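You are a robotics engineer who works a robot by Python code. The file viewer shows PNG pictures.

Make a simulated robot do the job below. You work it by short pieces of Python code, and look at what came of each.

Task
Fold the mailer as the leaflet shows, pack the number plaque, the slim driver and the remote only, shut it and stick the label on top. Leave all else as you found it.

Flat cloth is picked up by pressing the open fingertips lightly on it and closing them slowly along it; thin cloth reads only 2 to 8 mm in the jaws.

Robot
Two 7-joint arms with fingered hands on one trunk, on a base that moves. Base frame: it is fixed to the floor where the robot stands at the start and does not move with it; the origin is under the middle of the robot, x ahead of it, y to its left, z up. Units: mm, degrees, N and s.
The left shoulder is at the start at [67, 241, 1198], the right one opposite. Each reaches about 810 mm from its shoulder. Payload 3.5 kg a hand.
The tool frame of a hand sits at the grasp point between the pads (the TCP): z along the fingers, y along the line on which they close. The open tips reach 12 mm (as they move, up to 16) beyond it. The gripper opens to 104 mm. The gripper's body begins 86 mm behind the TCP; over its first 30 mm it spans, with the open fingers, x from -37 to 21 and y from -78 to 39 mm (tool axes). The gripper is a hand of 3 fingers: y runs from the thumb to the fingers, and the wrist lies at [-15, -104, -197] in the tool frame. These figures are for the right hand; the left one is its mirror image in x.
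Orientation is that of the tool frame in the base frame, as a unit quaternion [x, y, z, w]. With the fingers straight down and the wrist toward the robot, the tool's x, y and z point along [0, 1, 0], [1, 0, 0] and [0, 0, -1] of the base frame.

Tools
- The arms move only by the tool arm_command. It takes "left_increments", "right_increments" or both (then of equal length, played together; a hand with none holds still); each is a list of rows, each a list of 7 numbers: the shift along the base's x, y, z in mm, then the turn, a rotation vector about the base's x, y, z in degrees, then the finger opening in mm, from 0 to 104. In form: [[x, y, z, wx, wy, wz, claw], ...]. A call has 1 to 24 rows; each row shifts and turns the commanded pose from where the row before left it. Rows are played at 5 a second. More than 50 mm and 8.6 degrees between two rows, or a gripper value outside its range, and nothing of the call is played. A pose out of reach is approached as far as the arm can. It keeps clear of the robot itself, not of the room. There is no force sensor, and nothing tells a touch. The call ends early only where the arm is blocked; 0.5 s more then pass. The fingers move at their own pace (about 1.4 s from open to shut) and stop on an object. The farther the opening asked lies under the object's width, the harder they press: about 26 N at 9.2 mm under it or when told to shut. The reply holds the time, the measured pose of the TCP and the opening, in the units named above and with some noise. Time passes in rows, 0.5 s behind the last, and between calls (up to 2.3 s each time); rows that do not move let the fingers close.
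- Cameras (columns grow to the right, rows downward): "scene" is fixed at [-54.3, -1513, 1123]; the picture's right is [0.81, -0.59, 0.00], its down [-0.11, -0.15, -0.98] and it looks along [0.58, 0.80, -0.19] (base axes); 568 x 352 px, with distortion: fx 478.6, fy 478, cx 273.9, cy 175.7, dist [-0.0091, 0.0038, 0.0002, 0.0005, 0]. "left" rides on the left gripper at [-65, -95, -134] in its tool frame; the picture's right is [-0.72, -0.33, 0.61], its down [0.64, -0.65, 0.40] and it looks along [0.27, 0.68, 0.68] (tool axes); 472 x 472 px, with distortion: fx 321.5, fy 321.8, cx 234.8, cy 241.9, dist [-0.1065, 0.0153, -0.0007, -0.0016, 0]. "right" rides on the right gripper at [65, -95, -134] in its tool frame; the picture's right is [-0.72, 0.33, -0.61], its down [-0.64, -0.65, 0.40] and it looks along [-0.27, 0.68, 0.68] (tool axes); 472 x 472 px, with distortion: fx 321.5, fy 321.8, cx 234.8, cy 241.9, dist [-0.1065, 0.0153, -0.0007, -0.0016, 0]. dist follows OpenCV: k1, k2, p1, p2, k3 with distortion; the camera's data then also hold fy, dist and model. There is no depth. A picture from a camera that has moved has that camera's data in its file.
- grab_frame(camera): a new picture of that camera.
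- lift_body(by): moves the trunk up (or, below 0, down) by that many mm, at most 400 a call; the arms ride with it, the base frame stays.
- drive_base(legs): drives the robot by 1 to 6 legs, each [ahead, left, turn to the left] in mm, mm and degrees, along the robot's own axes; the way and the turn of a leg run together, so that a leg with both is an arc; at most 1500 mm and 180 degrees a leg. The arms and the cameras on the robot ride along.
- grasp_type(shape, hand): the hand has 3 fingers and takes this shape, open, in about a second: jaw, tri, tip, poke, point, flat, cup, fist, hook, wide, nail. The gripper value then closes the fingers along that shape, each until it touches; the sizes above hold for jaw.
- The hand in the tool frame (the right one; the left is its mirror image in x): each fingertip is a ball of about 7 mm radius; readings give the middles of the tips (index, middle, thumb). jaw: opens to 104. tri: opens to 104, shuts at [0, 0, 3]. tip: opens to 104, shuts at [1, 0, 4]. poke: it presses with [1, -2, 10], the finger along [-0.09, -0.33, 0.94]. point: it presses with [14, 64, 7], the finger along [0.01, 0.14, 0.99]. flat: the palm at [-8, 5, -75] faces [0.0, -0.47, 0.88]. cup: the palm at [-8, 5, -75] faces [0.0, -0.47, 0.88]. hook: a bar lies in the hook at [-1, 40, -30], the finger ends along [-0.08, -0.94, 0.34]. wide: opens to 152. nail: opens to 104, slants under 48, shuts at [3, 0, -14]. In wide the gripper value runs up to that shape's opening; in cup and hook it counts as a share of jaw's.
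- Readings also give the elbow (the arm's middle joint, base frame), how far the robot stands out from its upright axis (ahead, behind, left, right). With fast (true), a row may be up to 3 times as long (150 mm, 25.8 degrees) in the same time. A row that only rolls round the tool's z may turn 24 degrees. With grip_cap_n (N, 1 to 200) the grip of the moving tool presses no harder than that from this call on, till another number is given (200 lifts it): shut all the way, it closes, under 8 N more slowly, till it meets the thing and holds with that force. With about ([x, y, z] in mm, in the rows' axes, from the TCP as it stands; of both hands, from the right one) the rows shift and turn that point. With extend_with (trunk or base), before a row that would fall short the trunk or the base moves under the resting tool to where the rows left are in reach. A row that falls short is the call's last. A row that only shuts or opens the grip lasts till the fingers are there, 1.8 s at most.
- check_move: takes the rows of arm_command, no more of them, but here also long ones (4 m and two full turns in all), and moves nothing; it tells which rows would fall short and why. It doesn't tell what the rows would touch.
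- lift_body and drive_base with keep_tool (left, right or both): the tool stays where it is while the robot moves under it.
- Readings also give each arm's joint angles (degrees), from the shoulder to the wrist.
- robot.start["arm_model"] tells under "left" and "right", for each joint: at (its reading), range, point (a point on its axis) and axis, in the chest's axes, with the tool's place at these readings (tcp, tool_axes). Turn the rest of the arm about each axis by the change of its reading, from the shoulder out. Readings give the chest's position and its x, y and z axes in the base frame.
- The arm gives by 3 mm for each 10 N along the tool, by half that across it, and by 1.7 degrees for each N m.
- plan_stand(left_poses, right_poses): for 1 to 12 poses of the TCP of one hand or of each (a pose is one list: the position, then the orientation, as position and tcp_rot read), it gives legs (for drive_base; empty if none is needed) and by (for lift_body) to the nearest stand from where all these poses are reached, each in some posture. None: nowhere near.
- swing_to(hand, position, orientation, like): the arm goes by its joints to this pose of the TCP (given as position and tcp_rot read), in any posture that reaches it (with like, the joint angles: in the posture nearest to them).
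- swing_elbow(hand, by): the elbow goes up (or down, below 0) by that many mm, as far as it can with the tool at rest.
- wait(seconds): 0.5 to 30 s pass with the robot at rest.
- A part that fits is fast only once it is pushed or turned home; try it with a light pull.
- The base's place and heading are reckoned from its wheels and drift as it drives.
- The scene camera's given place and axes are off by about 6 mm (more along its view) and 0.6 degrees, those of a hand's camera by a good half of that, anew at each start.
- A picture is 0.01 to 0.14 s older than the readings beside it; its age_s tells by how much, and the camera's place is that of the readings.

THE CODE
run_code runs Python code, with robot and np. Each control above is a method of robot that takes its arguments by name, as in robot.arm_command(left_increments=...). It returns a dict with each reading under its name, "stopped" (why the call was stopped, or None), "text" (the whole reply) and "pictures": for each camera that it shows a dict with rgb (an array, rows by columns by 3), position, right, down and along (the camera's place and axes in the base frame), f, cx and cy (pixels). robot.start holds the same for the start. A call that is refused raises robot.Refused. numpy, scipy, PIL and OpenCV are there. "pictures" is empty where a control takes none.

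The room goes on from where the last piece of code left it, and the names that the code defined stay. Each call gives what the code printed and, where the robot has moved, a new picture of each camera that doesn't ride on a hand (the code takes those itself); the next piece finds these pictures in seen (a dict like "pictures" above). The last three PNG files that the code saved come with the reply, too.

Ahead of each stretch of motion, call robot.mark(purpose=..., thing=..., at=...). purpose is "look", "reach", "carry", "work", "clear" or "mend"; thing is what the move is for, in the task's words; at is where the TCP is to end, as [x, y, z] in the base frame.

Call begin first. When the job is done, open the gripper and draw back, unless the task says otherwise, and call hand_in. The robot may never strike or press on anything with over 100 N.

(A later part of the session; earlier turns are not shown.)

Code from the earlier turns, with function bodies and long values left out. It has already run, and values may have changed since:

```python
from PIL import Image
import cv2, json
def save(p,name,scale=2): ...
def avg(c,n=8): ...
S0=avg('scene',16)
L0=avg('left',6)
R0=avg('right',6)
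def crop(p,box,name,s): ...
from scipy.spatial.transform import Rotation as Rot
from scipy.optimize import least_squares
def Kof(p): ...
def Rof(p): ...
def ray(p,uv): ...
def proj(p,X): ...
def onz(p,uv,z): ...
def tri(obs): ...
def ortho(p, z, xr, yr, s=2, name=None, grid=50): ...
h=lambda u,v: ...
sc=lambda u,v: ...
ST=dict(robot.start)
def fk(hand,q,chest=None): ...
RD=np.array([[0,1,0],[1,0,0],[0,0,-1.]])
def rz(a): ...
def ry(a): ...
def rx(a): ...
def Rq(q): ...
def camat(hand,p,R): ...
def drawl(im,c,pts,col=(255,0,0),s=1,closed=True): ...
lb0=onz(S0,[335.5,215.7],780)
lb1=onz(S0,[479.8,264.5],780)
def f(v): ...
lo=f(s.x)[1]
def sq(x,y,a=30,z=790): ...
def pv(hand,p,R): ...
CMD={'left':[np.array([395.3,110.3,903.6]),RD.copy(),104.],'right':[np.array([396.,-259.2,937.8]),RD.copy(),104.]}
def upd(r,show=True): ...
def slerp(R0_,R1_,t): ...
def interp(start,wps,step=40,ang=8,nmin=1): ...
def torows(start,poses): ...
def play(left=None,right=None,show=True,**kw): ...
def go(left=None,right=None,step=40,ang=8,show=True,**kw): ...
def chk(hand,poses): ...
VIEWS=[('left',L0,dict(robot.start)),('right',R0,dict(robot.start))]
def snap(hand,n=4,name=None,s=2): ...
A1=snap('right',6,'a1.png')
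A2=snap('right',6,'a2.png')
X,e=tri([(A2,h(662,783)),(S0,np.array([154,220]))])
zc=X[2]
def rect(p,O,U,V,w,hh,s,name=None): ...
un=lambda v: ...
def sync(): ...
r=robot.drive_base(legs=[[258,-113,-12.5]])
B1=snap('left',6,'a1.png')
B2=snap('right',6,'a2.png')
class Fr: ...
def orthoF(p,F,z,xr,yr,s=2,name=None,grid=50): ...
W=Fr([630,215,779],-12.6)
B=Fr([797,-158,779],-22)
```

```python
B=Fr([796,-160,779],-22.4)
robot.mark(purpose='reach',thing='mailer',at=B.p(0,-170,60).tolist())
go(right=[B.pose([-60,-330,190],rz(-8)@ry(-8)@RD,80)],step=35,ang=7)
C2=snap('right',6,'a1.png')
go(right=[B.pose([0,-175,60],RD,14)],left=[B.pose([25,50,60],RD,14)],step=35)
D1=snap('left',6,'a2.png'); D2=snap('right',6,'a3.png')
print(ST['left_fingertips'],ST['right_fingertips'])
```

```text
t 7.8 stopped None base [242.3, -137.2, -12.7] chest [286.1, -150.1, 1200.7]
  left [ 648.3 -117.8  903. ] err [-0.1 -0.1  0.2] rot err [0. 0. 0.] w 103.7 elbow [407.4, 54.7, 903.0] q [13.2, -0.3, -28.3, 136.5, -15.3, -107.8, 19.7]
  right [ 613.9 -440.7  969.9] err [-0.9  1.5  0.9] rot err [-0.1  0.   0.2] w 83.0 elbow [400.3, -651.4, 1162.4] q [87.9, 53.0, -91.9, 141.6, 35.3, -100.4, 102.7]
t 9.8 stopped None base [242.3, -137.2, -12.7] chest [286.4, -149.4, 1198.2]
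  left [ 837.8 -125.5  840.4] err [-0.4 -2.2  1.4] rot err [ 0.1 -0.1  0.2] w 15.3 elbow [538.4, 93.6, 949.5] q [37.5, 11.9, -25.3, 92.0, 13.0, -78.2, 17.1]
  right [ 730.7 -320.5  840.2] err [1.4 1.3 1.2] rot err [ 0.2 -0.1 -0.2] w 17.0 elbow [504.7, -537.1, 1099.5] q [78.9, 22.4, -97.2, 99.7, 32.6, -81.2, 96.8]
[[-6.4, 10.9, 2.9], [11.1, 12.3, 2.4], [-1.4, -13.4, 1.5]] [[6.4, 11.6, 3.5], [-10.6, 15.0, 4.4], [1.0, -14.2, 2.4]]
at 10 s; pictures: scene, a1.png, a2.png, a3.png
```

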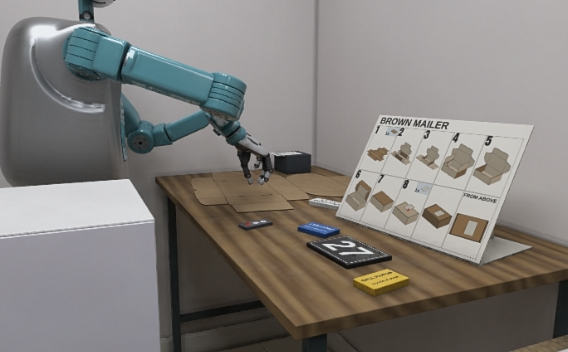

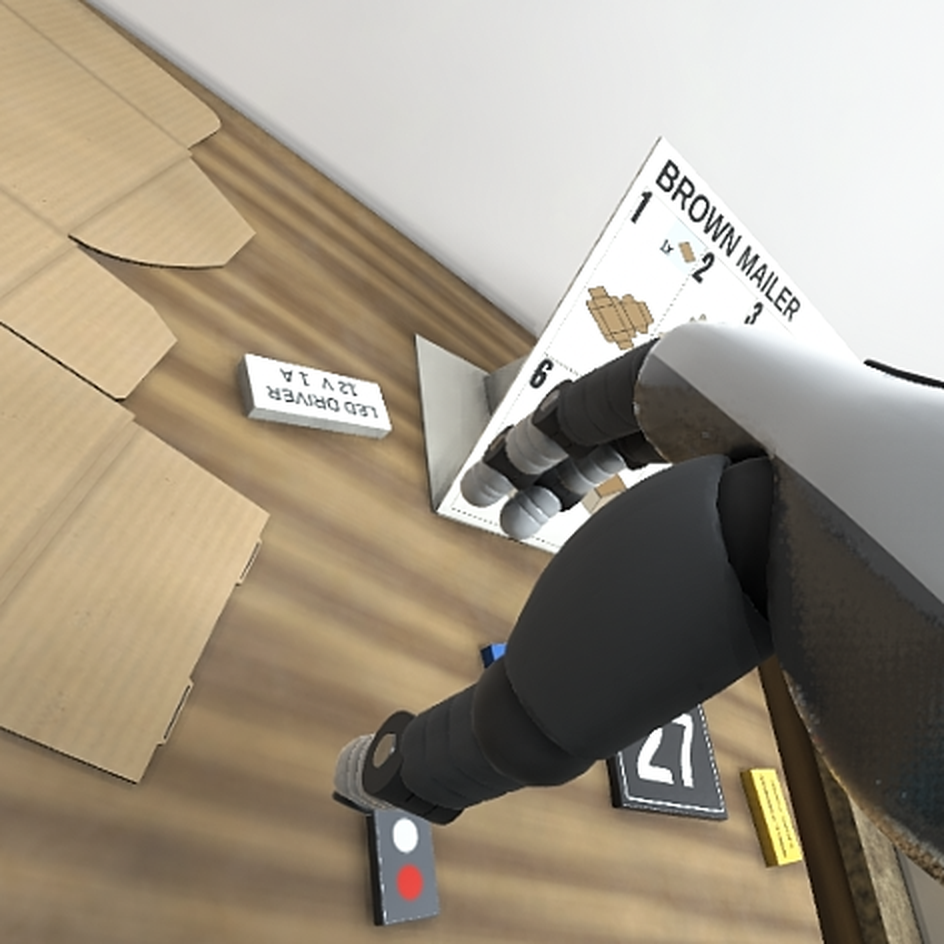

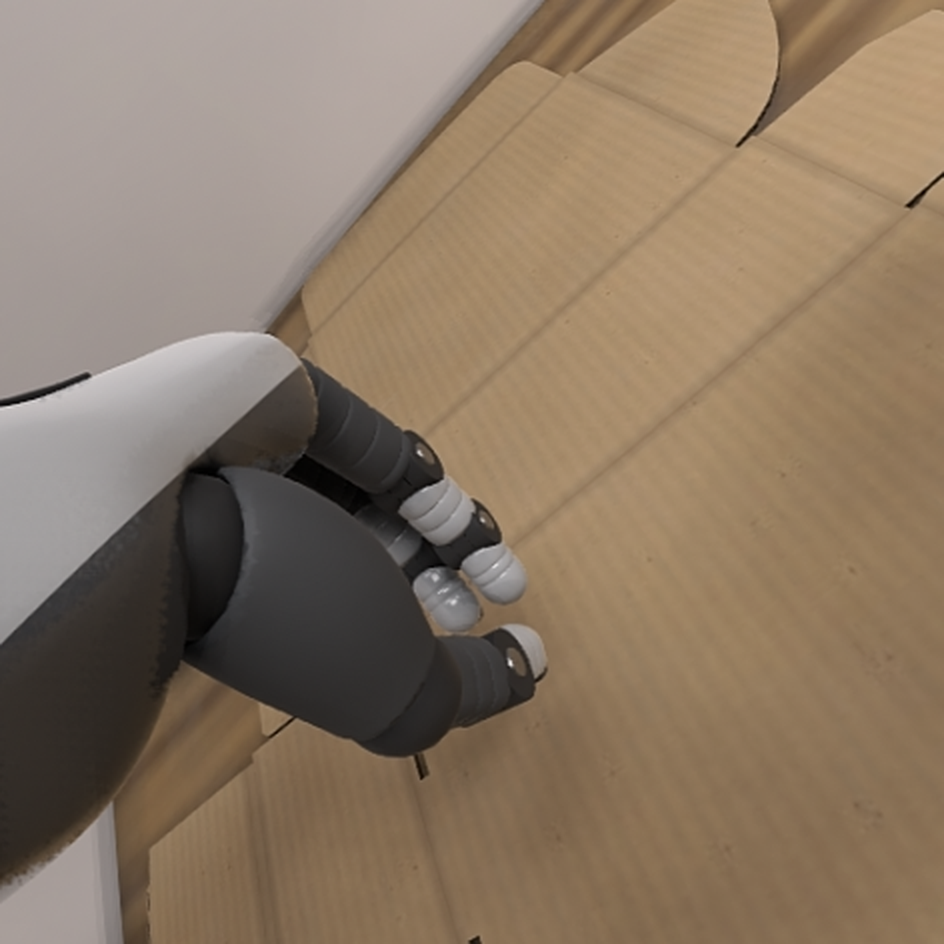

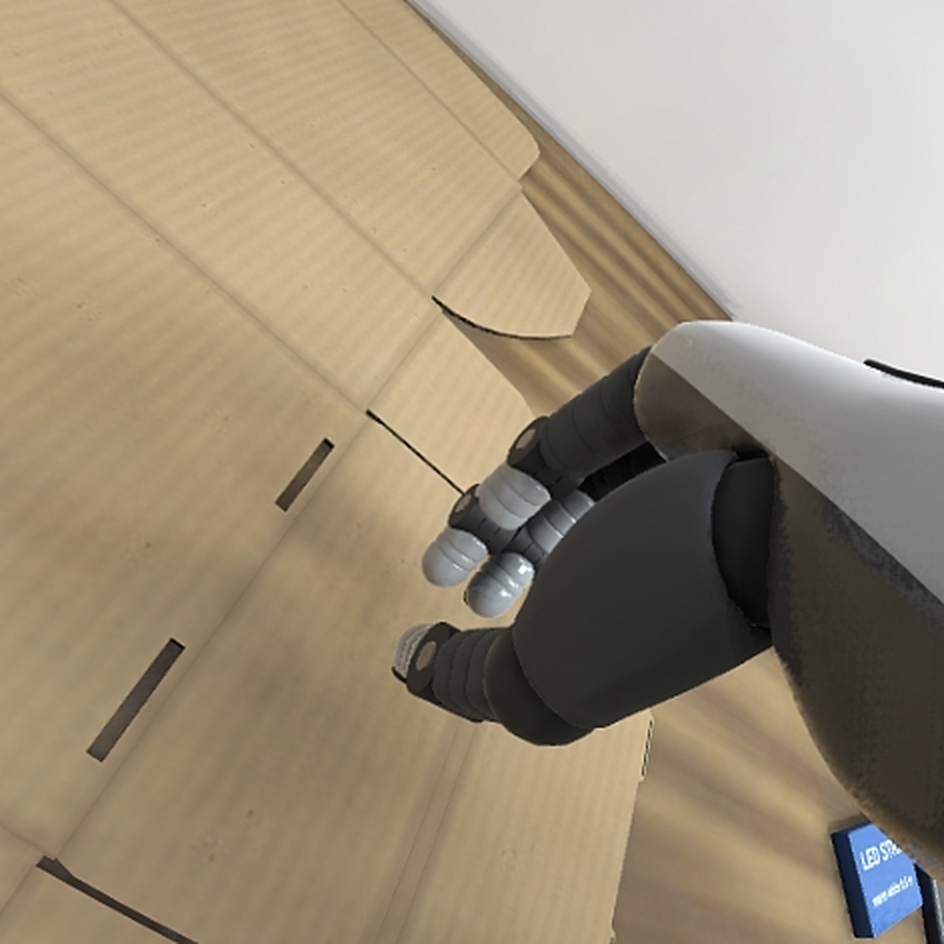

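```python
OBS={
'L0':dict(sLf=(529,148),sLb=(520,93),cLf=(529,183),cLb=(514,75),iLf=(359,293),eLf1=(448,295),eLf2=(474,288),nL=(709,155),nR=(746,135),fL=(543,255)),
'R0':dict(sLf=(299,80),sLb=(378,90),cLf=(252,70),cLb=(405,90),fL=(150,65),nL=(237,207),nR=(255,235),fR=(356,392),eRf2=(412,468),eRf1=(444,492),cRf=(442,361),sRf=(472,343),sRb=(533,322),cRb=(559,318),wR0=(597,297)),
'A1':dict(wR0=(111,67),cRb=(49,119),wR1=(231,110),wR2=(258,87),eRb1=(192,165),eRb0=(151,204),iRb=(257,313),iRf=(159,469),oRb=(162,218)),
'B1':dict(sRb=(702,260),sRf=(791,368),cRb=(677,216),cRf=(853,429),wR0=(614,161),wR1=(665,52),wR2=(636,30),eRb1=(743,84),eRb0=(795,123),oRb=(818,114),nL=(628,778),nR=(680,757),fL=(410,860),eLf2=(330,877),eLf1=(296,865),iLf=(197,782)),
'C2':dict(wR0=(70,236),wR1=(222,266),wR2=(255,235),eRb1=(176,340),eRb0=(124,399),oRb=(135,415),iRb=(269,516),iRf=(138,782)),
'D1':dict(wR0=(738,146),cRb=(907,207),eRb1=(935,10)),
'D2':dict(wR0=(433,297),wR1=(571,336),wR2=(591,293),cRb=(367,411),sRb=(305,475),sRf=(136,699),cRf=(40,860)),
}
VW=dict(L0=('left',L0,0),R0=('right',R0,0),A1=('right',A1,0),B1=('left',B1,1),C2=('right',C2,1),D1=('left',D1,1),D2=('right',D2,1))
names=sorted({n for o in OBS.values() for n in o})
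def corr(p,c):
    q=dict(p); R=Rof(p); q['position']=p['position']+c[:3]@R
    R2=Rot.from_rotvec(np.radians(c[3:6])).as_matrix()@R
    q['right'],q['down'],q['along']=R2; return q
def drift(p,d):
    q=dict(p); Rz=rz(d[2]); q['position']=Rz@p['position']+[d[0],d[1],0]
    for k in('right','down','along'): q[k]=Rz@p[k]
    return q
X0=[]
for n in names:
    X0.append(np.mean([onz(VW[v][1],h(*o[n]),782)[:2] for v,o in OBS.items() if n in o],0))
def res(x,out=False):
    cl,cr,d,z=x[:6],x[6:12],x[12:15],x[15]; pv_=x[16:16+6*len(VW)].reshape(-1,6); pts=x[16+6*len(VW):].reshape(-1,3); r=[]
    for i,(v,(hd,p,ep)) in enumerate(VW.items()):
        q=corr(corr(p,cl if hd=='left' else cr),pv_[i])
        if ep==0: q=drift(q,d)
        ns=list(OBS[v]); Xs=np.array([pts[names.index(n)] for n in ns])+[0,0,z]
        e=proj(q,Xs)-np.array([h(*OBS[v][n]) for n in ns]); r.append(e.ravel()/.5)
        if out: print(v,np.abs(e).max())
    r+= [cl[:3]/2.5,cr[:3]/2.5,cl[3:]/.35,cr[3:]/.35,d/[5,5,.5],(pv_/[.5,.5,.5,.07,.07,.07]).ravel(),pts[:,2]/.8]
    return np.concatenate(r)
x0=np.r_[np.zeros(15),782,np.zeros(6*len(VW)),np.c_[X0,np.zeros(len(X0))].ravel()]
s=least_squares(res,x0,loss='soft_l1'); x=s.x; res(x,True)
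cov=np.linalg.inv(s.jac.T@s.jac)
with np.printoptions(precision=2): print(x[:16],np.sqrt(np.diag(cov))[:16])
pts=x[16+6*len(VW):].reshape(-1,3)+[0,0,x[15]]; PT=dict(zip(names,pts))
CC={'left':x[:6].copy(),'right':x[6:12].copy()}; DR0=x[12:15].copy()
o=(PT['cLf']+PT['cRf']+PT['cLb']+PT['cRb'])/4; dv=PT['cLf']+PT['cLb']+PT['sLf']+PT['sLb']-PT['cRf']-PT['cRb']-PT['sRf']-PT['sRb']
B=Fr([o[0],o[1],779],np.degrees(np.arctan2(dv[1],dv[0]))-90); print(B.o,B.yaw)
for n in names: print(n,B.inv(PT[n]))
```

```text
L0 0.8749594801383864
R0 0.9106649335212182
A1 0.5652667881894615
B1 0.5603771711317904
C2 0.48444273181507924
D1 0.43263632330237556
D2 0.6463476383940474
[ -1.29  -0.3    0.33   0.2    0.34   0.56   1.17   0.     1.28  -0.11   0.31   0.46   2.1   -1.31  -0.15 784.32] [2.06 1.86 1.75 0.17 0.21 0.18 1.91 1.75 1.74 0.19 0.17 0.17 1.34 2.02 0.12 2.27]
[ 794.1 -157.3  779. ] -21.806017928045364
cLb [ 87.3 131.    5.6]
cLf [-88.6 132.3   5.6]
cRb [  89.1 -131.7    5.4]
cRf [ -87.9 -131.5    5.4]
eLf1 [-156.   212.2    5.3]
eLf2 [-167.8  186.4    5.4]
eRb0 [  93.3 -211.9    5. ]
eRb1 [ 155.  -212.5    6.1]
eRf1 [-156.6 -212.1    5.3]
eRf2 [-168.6 -189.2    5.3]
fL [-173.3  129.8    4.9]
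fR [-173.8 -131.8    5.3]
iLf [-79.7 313.7   5.1]
iRb [  78.9 -314.5    5.2]
iRf [ -80.5 -313.9    5.4]
nL [-174.    10.7    4.9]
nR [-174.1  -12.3    4.5]
oRb [  87.9 -222.6    5.3]
sLb [ 47.5 127.4   5.4]
sLf [-45.2 127.4   5.7]
sRb [  45.8 -127.5    5.4]
sRf [ -46.  -127.4    5.6]
wR0 [ 177.2 -124.5    5.2]
wR1 [ 247.8 -201.3    5.4]
wR2 [ 307.  -202.2    5.3]
at 10 s; pictures: none, as the robot has not moved
```

```python
def csnap(hand,n=4,name=None,s=2):
    return corr(snap(hand,n,name,s),CC[hand])
def tips(hand):
    return np.array(ST[hand+'_position'])+np.array(ST[hand+'_fingertips'])@Rq(ST[hand+'_tcp_rot']).T
def brief(hs=('left','right'),F=None):
    for hd in hs:
        t=tips(hd); p=np.array(ST[hd+'_position'])
        print(hd,'cmd',CMD[hd][0] if F is None else F.inv(CMD[hd][0]),'err',(p-CMD[hd][0]) if F is None else (p-CMD[hd][0])@F.R,'w',ST[hd+'_gripper_width'],'tips',(t if F is None else F.inv(t)).round(1).tolist(),'tool',ST[hd+'_fingertips'])
for z in (20,16,13):
    go(right=[B.pose([0,-175,z],RD,14)],left=[B.pose([25,50,z],RD,14)],step=15,show=False); brief()
```

```text
left cmd [ 835.8 -120.2  799. ] err [-0.8 -1.9  1.1] w 14.1 tips [[846.9, -132.6, 796.2], [852.5, -117.4, 796.2], [821.4, -116.2, 796.9]] tool [[-5.3, 14.9, 4.0], [10.9, 14.5, 3.9], [0.5, -14.8, 3.1]]
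right cmd [ 729.  -319.8  799. ] err [-0.2  1.3 -0.3] w 14.5 tips [[743.9, -318.2, 794.4], [738.0, -333.9, 794.9], [715.6, -312.6, 796.1]] tool [[5.8, 13.9, 4.3], [-11.0, 14.2, 3.7], [0.6, -14.4, 2.6]]
left cmd [ 835.8 -120.2  795. ] err [ 0.4 -1.3  1.6] w 14.1 tips [[848.1, -132.0, 792.7], [853.7, -116.8, 792.7], [822.6, -115.6, 793.4]] tool [[-5.3, 14.9, 4.0], [10.9, 14.5, 3.9], [0.5, -14.8, 3.1]]
right cmd [ 729.  -319.8  795. ] err [1.1 1.3 1.5] w 14.6 tips [[745.2, -318.2, 792.2], [739.3, -333.9, 792.7], [716.9, -312.6, 793.9]] tool [[5.8, 13.9, 4.3], [-11.0, 14.2, 3.7], [0.6, -14.4, 2.6]]
left cmd [ 835.8 -120.2  792. ] err [-0.1 -1.1  3.6] w 14.0 tips [[847.6, -131.8, 791.7], [853.2, -116.6, 791.7], [822.1, -115.4, 792.4]] tool [[-5.3, 14.9, 4.0], [10.9, 14.5, 3.9], [0.5, -14.8, 3.1]]
right cmd [ 729.  -319.8  792. ] err [1.2 1.5 4.4] w 16.0 tips [[745.3, -318.0, 792.1], [739.6, -333.5, 793.0], [717.0, -312.4, 793.8]] tool [[5.8, 13.9, 4.3], [-10.7, 14.3, 3.3], [0.6, -14.4, 2.6]]
at 12 s; pictures: scene
```

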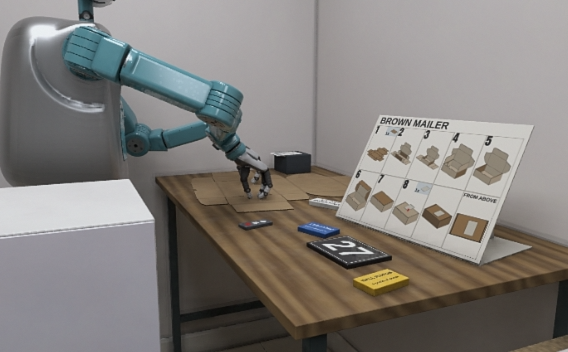

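```python
B=Fr([794.1,-157.3,785],-21.8)
cL0=drift(corr(L0,CC['left']),DR0); cR0=drift(corr(R0,CC['right']),DR0); cA1=drift(corr(A1,CC['right']),DR0); cA2=drift(corr(A2,CC['right']),DR0)
cB1=corr(B1,CC['left']); cB2=corr(B2,CC['right']); cC2=corr(C2,CC['right'])
E=[onz(cL0,h(*u),782.5) for u in [(450,437),(944,118)]]+[onz(cR0,h(*u),782.5) for u in [(0,66),(490,655)]]+[onz(cA1,h(*u),782.5) for u in [(0,640),(664,810)]]+[onz(cB1,h(*u),782.5) for u in [(856,944),(944,893)]]+[onz(cA2,h(*u),782.5) for u in [(0,765),(495,632)]]
print(W.inv(E))
print('left edge',W.inv([onz(cB1,h(*u),782.5) for u in [(199,944),(187,680)]]+[onz(cL0,h(*u),782.5) for u in [(353,370),(344,130)]]))
print('driver',W.inv([tri([(cC2,h(*a)),(cA1,h(*b))])[0] for a,b in [((246,354),(246,186)),((380,386),(351,229)),((391,429),(358,264)),((253,406),(250,227))]]))
print('remote',W.inv([onz(cA1,h(*u),790) for u in [(319,496),(357,505),(362,607),(319,601)]]))
print('B',W.inv(B.o))
```

```text
[[   -8.6   -71.6     3.5]
 [  -11.1  -381.3     3.5]
 [   -5.1  -165.1     3.5]
 [   -1.2  -600.9     3.5]
 [   -9.4  -581.      3.5]
 [  -11.1 -1242.      3.5]
 [  -10.9  -332.5     3.5]
 [  -10.1  -363.8     3.5]
 [   -8.5  -715.      3.5]
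 [  -14.  -1250.3     3.5]]
left edge [[113.8   6.    3.5]
 [301.    2.7   3.5]
 [121.9   9.8   3.5]
 [587.8   5.9   3.5]]
driver [[ 398.5 -607.1   -6.8]
 [ 420.1 -703.6   14.1]
 [ 376.5 -715.7   19.9]
 [ 349.4 -622.     0.4]]
remote [[ 144.7 -733.2   11. ]
 [ 153.5 -766.9   11. ]
 [  78.2 -786.    11. ]
 [  70.1 -749.8   11. ]]
B [ 241.4 -327.5    6. ]
at 12 s; pictures: none, as the robot has not moved
```

```python
W=Fr(np.r_[W.p(-10,5,0)[:2],785],-12.6)
Bt=Fr(W.p(141,-378,0),-12.6)
robot.mark(purpose='carry',thing='mailer',at=Bt.p(25,50,8).tolist())
Lp=[];Rp=[]
for t in [0,.05,.15,.28,.42,.56,.7,.83,.94,1]:
    F=Fr(B.o+(Bt.o-B.o)*t,B.yaw+(Bt.yaw-B.yaw)*t)
    Lp.append(F.pose([25,50,8],RD,14)); Rp.append(F.pose([0,-175,8.5],RD,14))
play(left=Lp,right=Rp); brief(F=Bt)
E1=csnap('left',4,'a1.png'); E2=csnap('right',4,'a2.png')
```

```text
t 14.9 stopped None base [242.3, -137.2, -12.7] chest [288.2, -149.8, 1199.0]
  left [ 714.5 -133.9  794.9] err [2.7 0.4 1.9] rot err [-0.  -0.2 -0.1] w 15.2 elbow [448.2, 112.1, 908.2] q [18.6, 12.6, -34.5, 112.3, -5.1, -83.8, 36.7]
  right [ 638.4 -348.4  795.9] err [ 0.1 -0.   2.4] rot err [ 0.4 -0.4 -0.1] w 13.3 elbow [446.3, -589.2, 1079.0] q [73.7, 36.2, -106.2, 118.1, 18.8, -76.6, 99.5]
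left cmd [25. 50.  8.] err [2.6 0.9 1.9] w 15.2 tips [[42.5, 45.6, 5.9], [42.1, 61.8, 6.0], [12.8, 51.5, 6.8]] tool [[-5.3, 14.9, 4.0], [10.9, 14.5, 3.9], [0.5, -14.8, 3.1]]
right cmd [  -0.  -175.     8.5] err [0.1 0.  2.4] w 13.3 tips [[14.0, -169.2, 6.7], [14.0, -185.9, 7.4], [-15.2, -175.0, 7.9]] tool [[5.8, 13.9, 4.3], [-10.9, 13.9, 3.5], [0.0, -15.3, 2.9]]
at 15 s; pictures: scene, a1.png, a2.png
```

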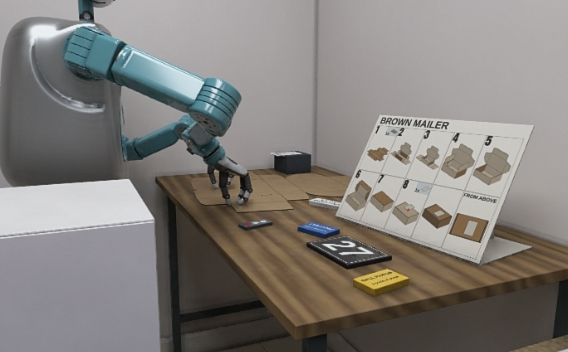

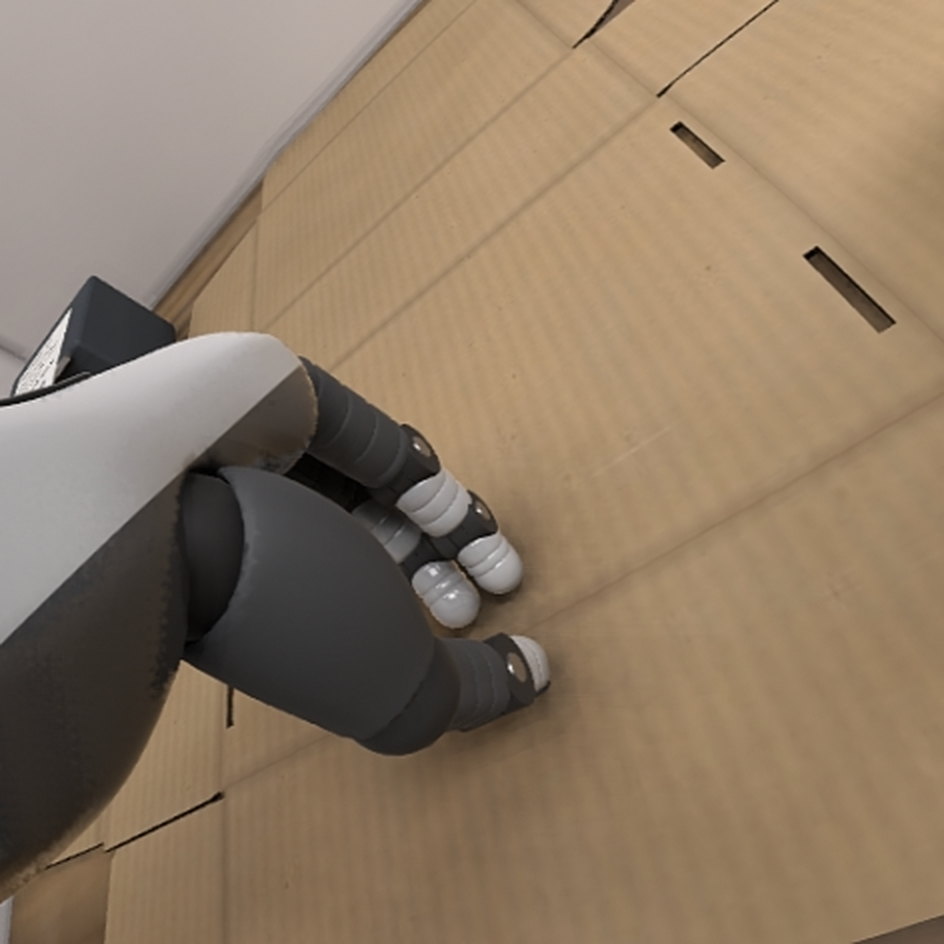

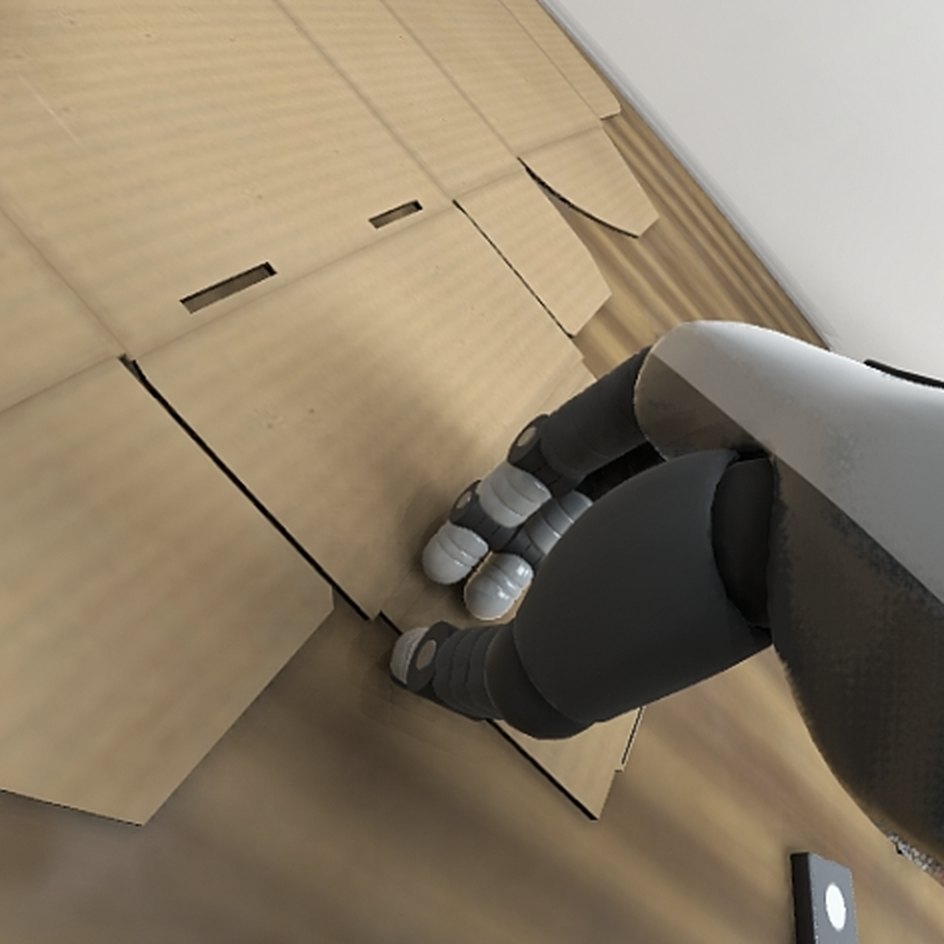

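```python
MP=dict(cLb=(88,131.5),cLf=(-88,131.5),cRb=(88,-131.5),cRf=(-88,-131.5),sLb=(46,127.4),sLf=(-46,127.4),sRb=(46,-127.4),sRf=(-46,-127.4),wR0=(177,-124.5),wR1=(248,-202),wR2=(307,-202),iRf=(-80,-314),iRb=(80,-314),iLf=(-80,314),iLb=(80,314),eRf1=(-156,-212),eRb1=(156,-212),eRb0=(93,-212),eLf1=(-156,212))
def fitB(obs,F0,z=785):
    A=[];Bp=[]
    for p,d in obs:
        for n,uv in d.items(): A.append(MP[n]); Bp.append(onz(p,h(*uv),z)[:2])
    A=np.c_[A,np.zeros(len(A))]; Bp=np.array(Bp)
    f=lambda v:(Fr([v[0],v[1],z],v[2]).p(A)[:,:2]-Bp).ravel()
    s=least_squares(f,[F0.o[0],F0.o[1],F0.yaw]); print('fit',s.x,'res',s.fun.reshape(-1,2).round(1).tolist())
    return Fr([s.x[0],s.x[1],z],s.x[2])
B_=fitB([(E1,dict(sRb=(697,145),sRf=(849,289),cRb=(659,95),cLf=(220,795))),(E2,dict(sRf=(228,288),sRb=(396,214),cRb=(454,201),cRf=(122,356),iRf=(597,819),wR0=(518,157),wR1=(637,236)))],B)
crop(E1,(180,220,300,380),'c1.png',7); crop(E2,(180,220,300,380),'c2.png',7)
crop(avg('scene',8),(170,120,290,220),'c3.png',9)
```

```text
fit [ 791.9 -156.8  -21.9] res [[-0.0, 0.4], [-0.6, 0.9], [-0.7, 0.9], [-1.0, 1.1], [-0.4, 0.3], [-0.2, 0.1], [-0.2, 0.8], [-1.2, 0.9], [-1.0, -0.4], [1.3, -1.1], [3.9, -3.9]]
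at 15 s; pictures: c1.png, c2.png, c3.png
```

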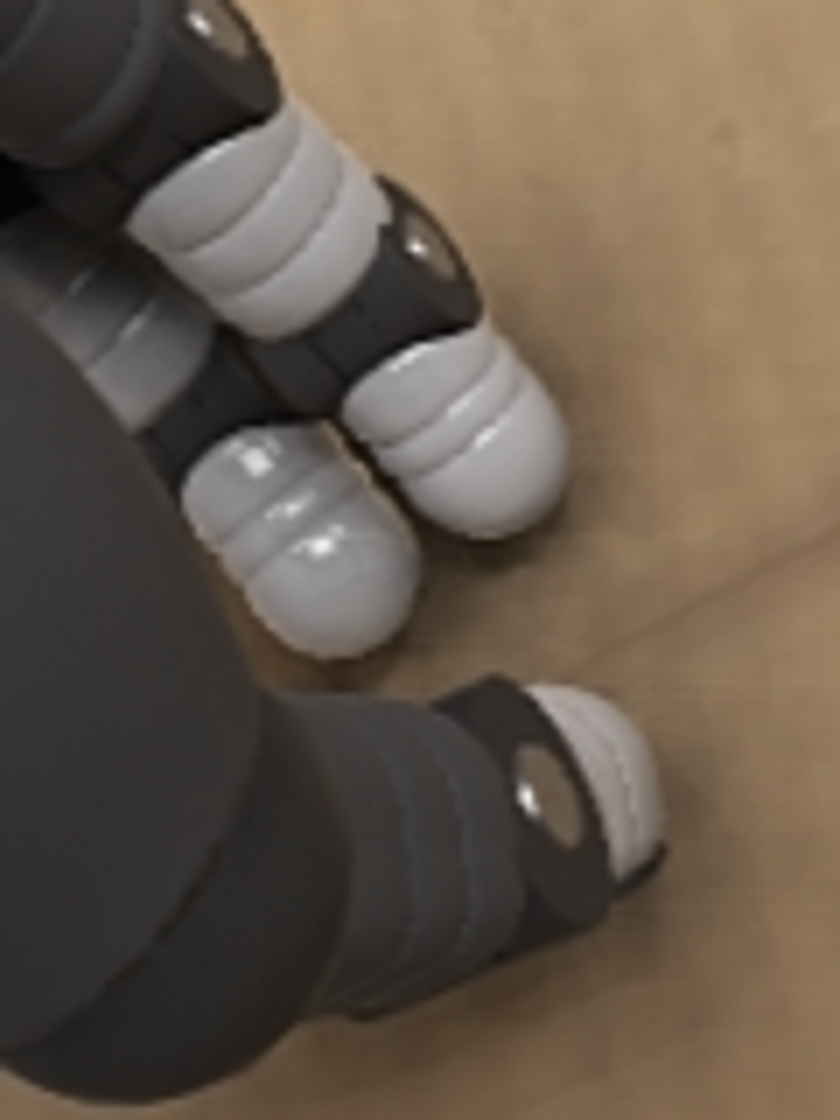

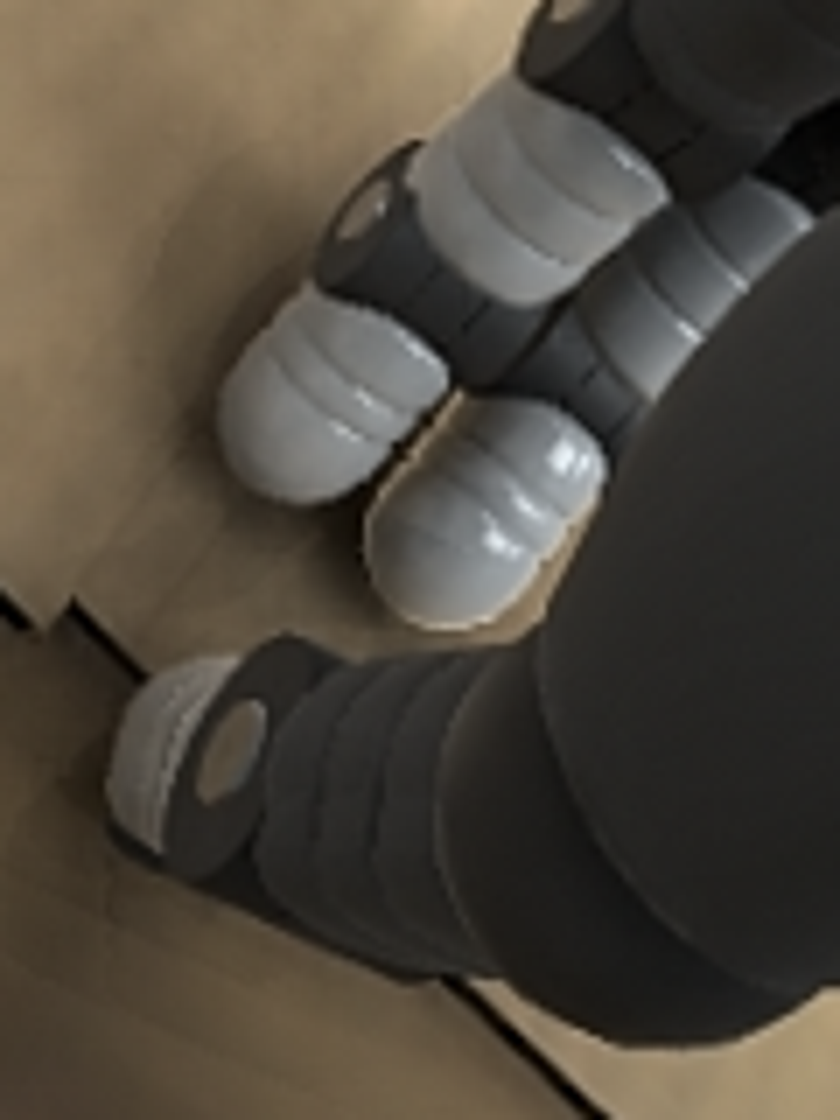

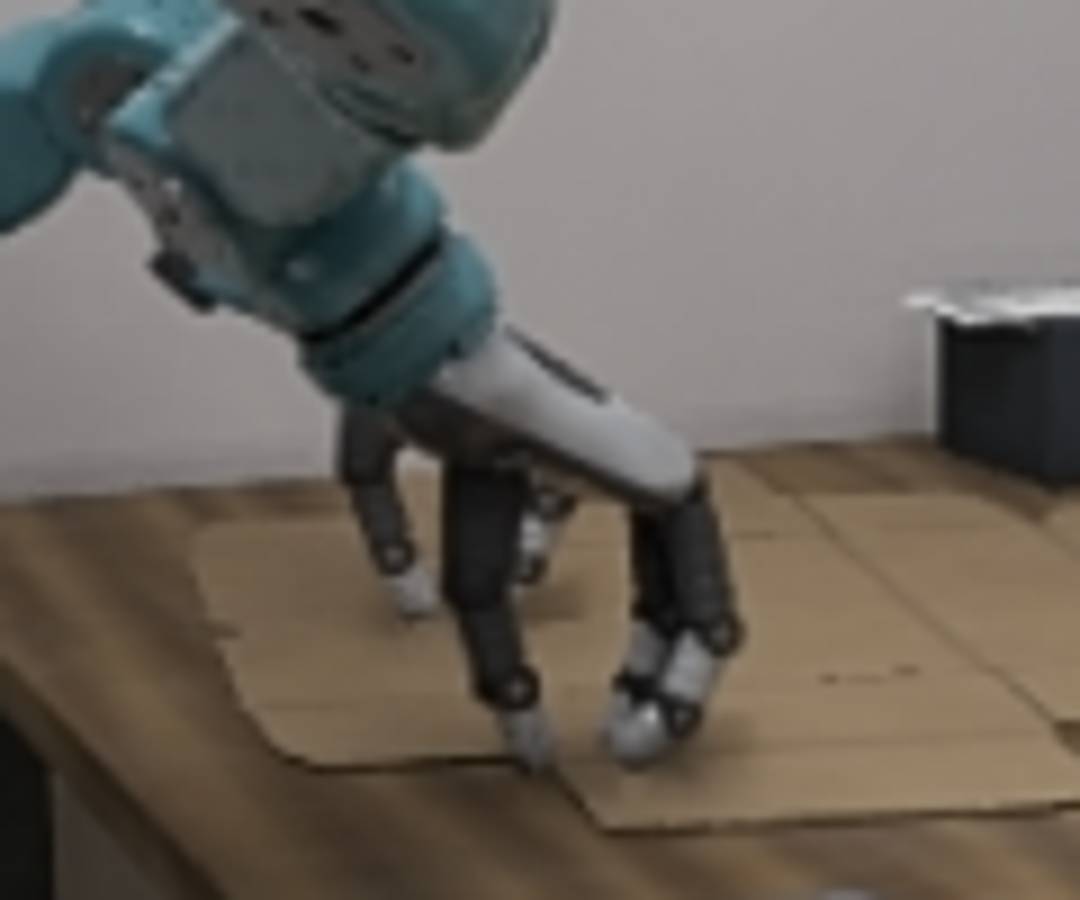

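```python
B=Fr([792.2,-157.1,784.5],-21.9)
def mark_tool(p,hand,st,pts,box,name,s=10):
    im=np.array(Image.fromarray(p['rgb']).crop(box).resize(((box[2]-box[0])*s,(box[3]-box[1])*s),Image.BICUBIC))
    im=(255*(im/255.)**.7).astype(np.uint8)
    Rt=Rq(st[hand+'_tcp_rot']); P0=np.array(st[hand+'_position'])
    for q in pts:
        X=P0+Rt@np.array(q); uv=(proj(p,X)-box[:2]+.5)*s; d=np.linalg.norm(X-p['position'])
        c=tuple(uv.astype(int)); cv2.circle(im,c,int(7/d*p['f']*s),(255,0,0),1); cv2.drawMarker(im,c,(255,0,0))
        for ax,col in zip(np.eye(3),[(255,255,0),(0,255,0),(0,0,255)]):
            e=(proj(p,X+Rt@ax*10)-box[:2]+.5)*s; cv2.line(im,c,tuple(e.astype(int)),col,1)
    Image.fromarray(im).save(name)
mark_tool(corr(L0,CC['left']),'left',robot.start,robot.start['left_fingertips'],(235,360,335,460),'c1.png')
mark_tool(corr(R0,CC['right']),'right',robot.start,robot.start['right_fingertips'],(225,180,325,280),'c2.png')
mark_tool(corr(D2,CC['right']),'right',VIEWS[D2['id']][2],VIEWS[D2['id']][2]['right_fingertips'],(180,250,280,360),'c3.png')
```

```text
at 15 s; pictures: c1.png, c2.png, c3.png
```

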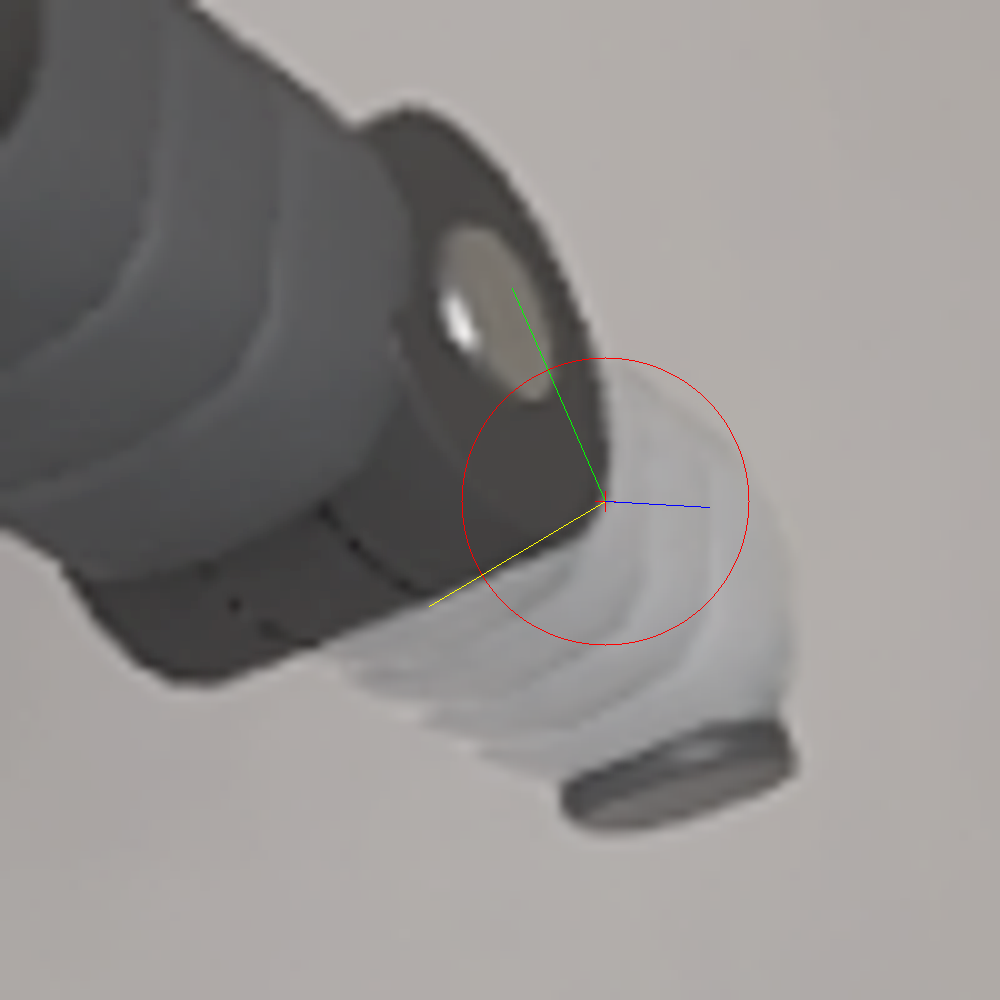

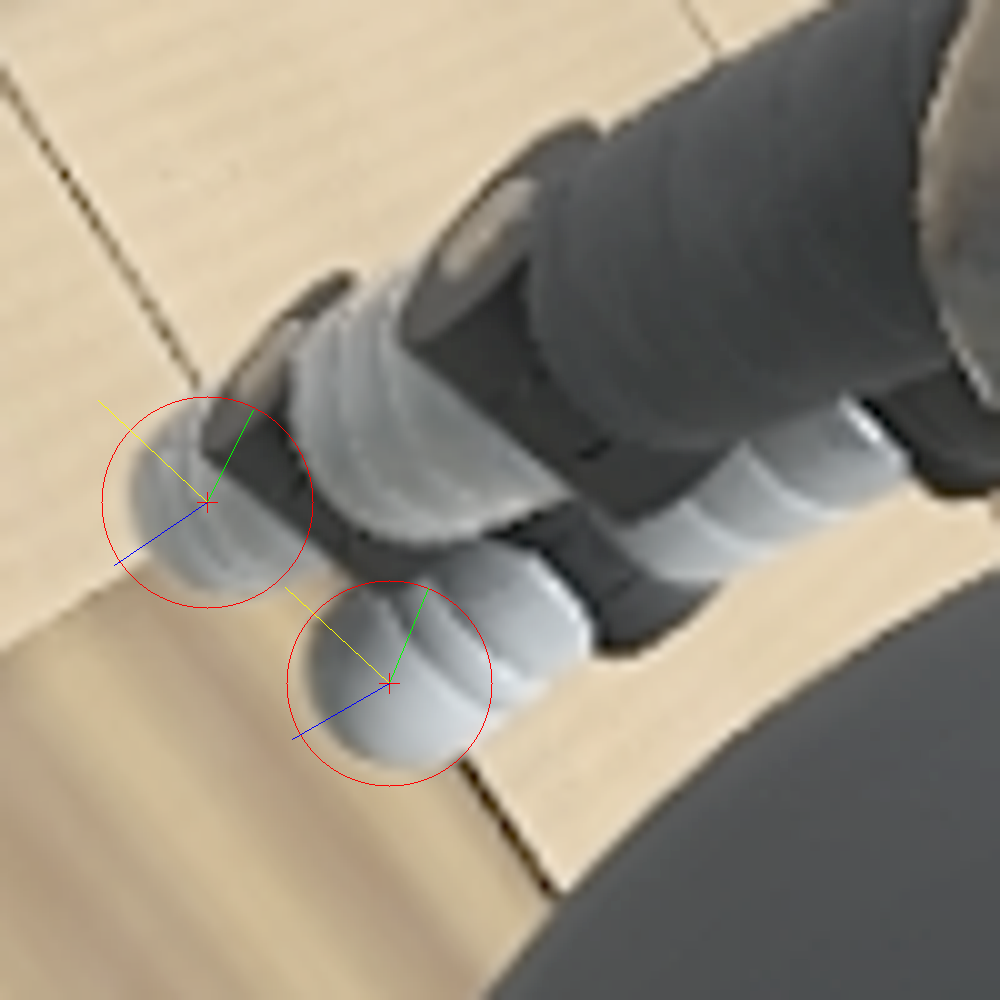

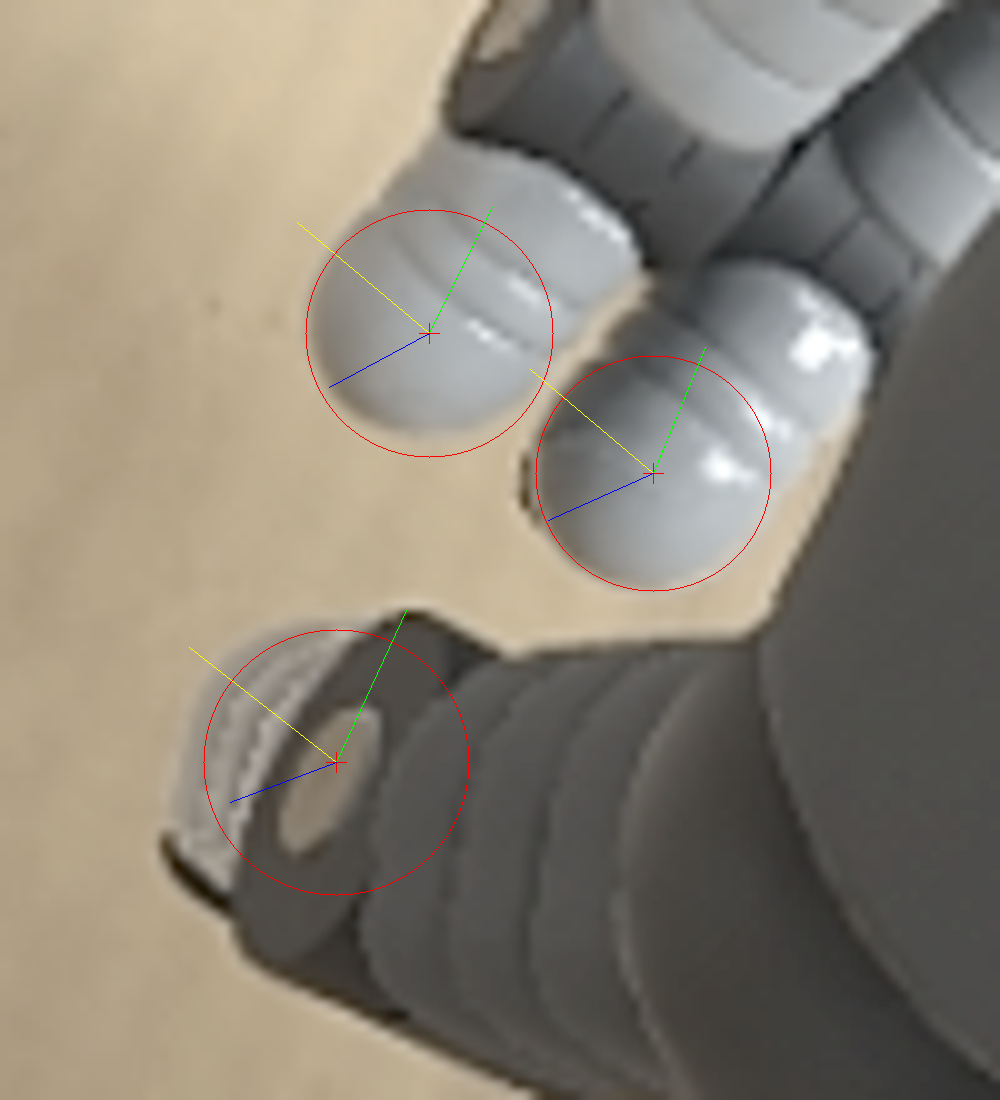

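```python
robot.mark(purpose='reach',thing='front wall of the mailer',at=B.p(-175,-90,25).tolist())
go(left=[(CMD['left'][0]+[0,0,18],CMD['left'][1],14),B.pose([-40,65,30],RD,14),B.pose([5,70,22],RD,14)],
   right=[(CMD['right'][0]+[0,0,20],CMD['right'][1],30),B.pose([-120,-170,45],RD,60),B.pose([-172,-95,32],ry(-10)@RD,90)],step=35)
r=robot.grasp_type(shape='nail',hand='right'); upd(r,False); print(ST['right_fingertips'],ST['right_gripper_width']); CMD['right'][2]=104
play(left=[B.pose([5,70,z],RD,14) for z in (15,11,9,8,7,7)],right=[B.pose([-172,-95,z],ry(-10)@RD,40) for z in (30,27,24,21,18,18)])
brief(F=B)
F1=csnap('left',4,'a1.png'); F2=csnap('right',4,'a2.png'); crop(avg('scene',8),(150,120,290,220),'c3.png',9)
```

```text
t 16.8 stopped None base [242.3, -137.3, -12.7] chest [288.3, -150.1, 1198.9]
  left [824.2 -96.4 809.3] err [ 1.3 -2.4  2.8] rot err [-0.  -0.2  0.1] w 15.2 elbow [519.5, 126.7, 941.1] q [32.5, 17.9, -26.8, 94.6, 15.4, -73.5, 19.3]
  right [ 598.4 -178.7  815.1] err [ 1.2  2.4 -1.4] rot err [ 0.2 -0.2  0.2] w 92.7 elbow [503.6, -415.7, 1030.1] q [66.2, -0.3, -108.3, 109.0, 14.1, -111.3, 118.9]
[[0.3, 58.0, 2.7], [-8.3, -3.4, -44.5], [0.5, -60.7, 1.9]] 92.7
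t 19.8 stopped None base [242.3, -137.2, -12.6] chest [287.9, -149.9, 1198.9]
  left [822.8 -93.8 794.5] err [-0.1  0.2  3. ] rot err [-0.  -0.2  0.1] w 15.5 elbow [513.0, 127.0, 939.1] q [31.6, 17.7, -27.0, 92.8, 14.9, -71.0, 19.1]
  right [ 597.3 -179.4  802.3] err [ 0.1  1.7 -0.2] rot err [ 0.1 -0.1  0.1] w 40.8 elbow [499.5, -418.4, 1025.8] q [65.0, -0.1, -109.4, 107.4, 12.9, -109.8, 119.3]
left cmd [ 5. 70.  7.] err [-0.2  0.1  3. ] w 15.5 tips [[19.7, 64.9, 6.0], [19.3, 81.1, 6.1], [-10.2, 71.6, 7.2]] tool [[-5.3, 14.9, 4.0], [10.9, 14.5, 3.9], [1.5, -15.0, 2.8]]
right cmd [-172.  -95.   18.] err [-0.5  1.6 -0.2] w 40.8 tips [[-149.6, -91.1, 36.3], [-185.2, -103.0, 63.9], [-203.1, -92.4, 27.3]] tool [[2.3, 25.8, -14.2], [-9.5, -4.4, -47.6], [1.0, -28.5, -14.7]]
at 20 s; pictures: scene, a1.png, a2.png, c3.png
```

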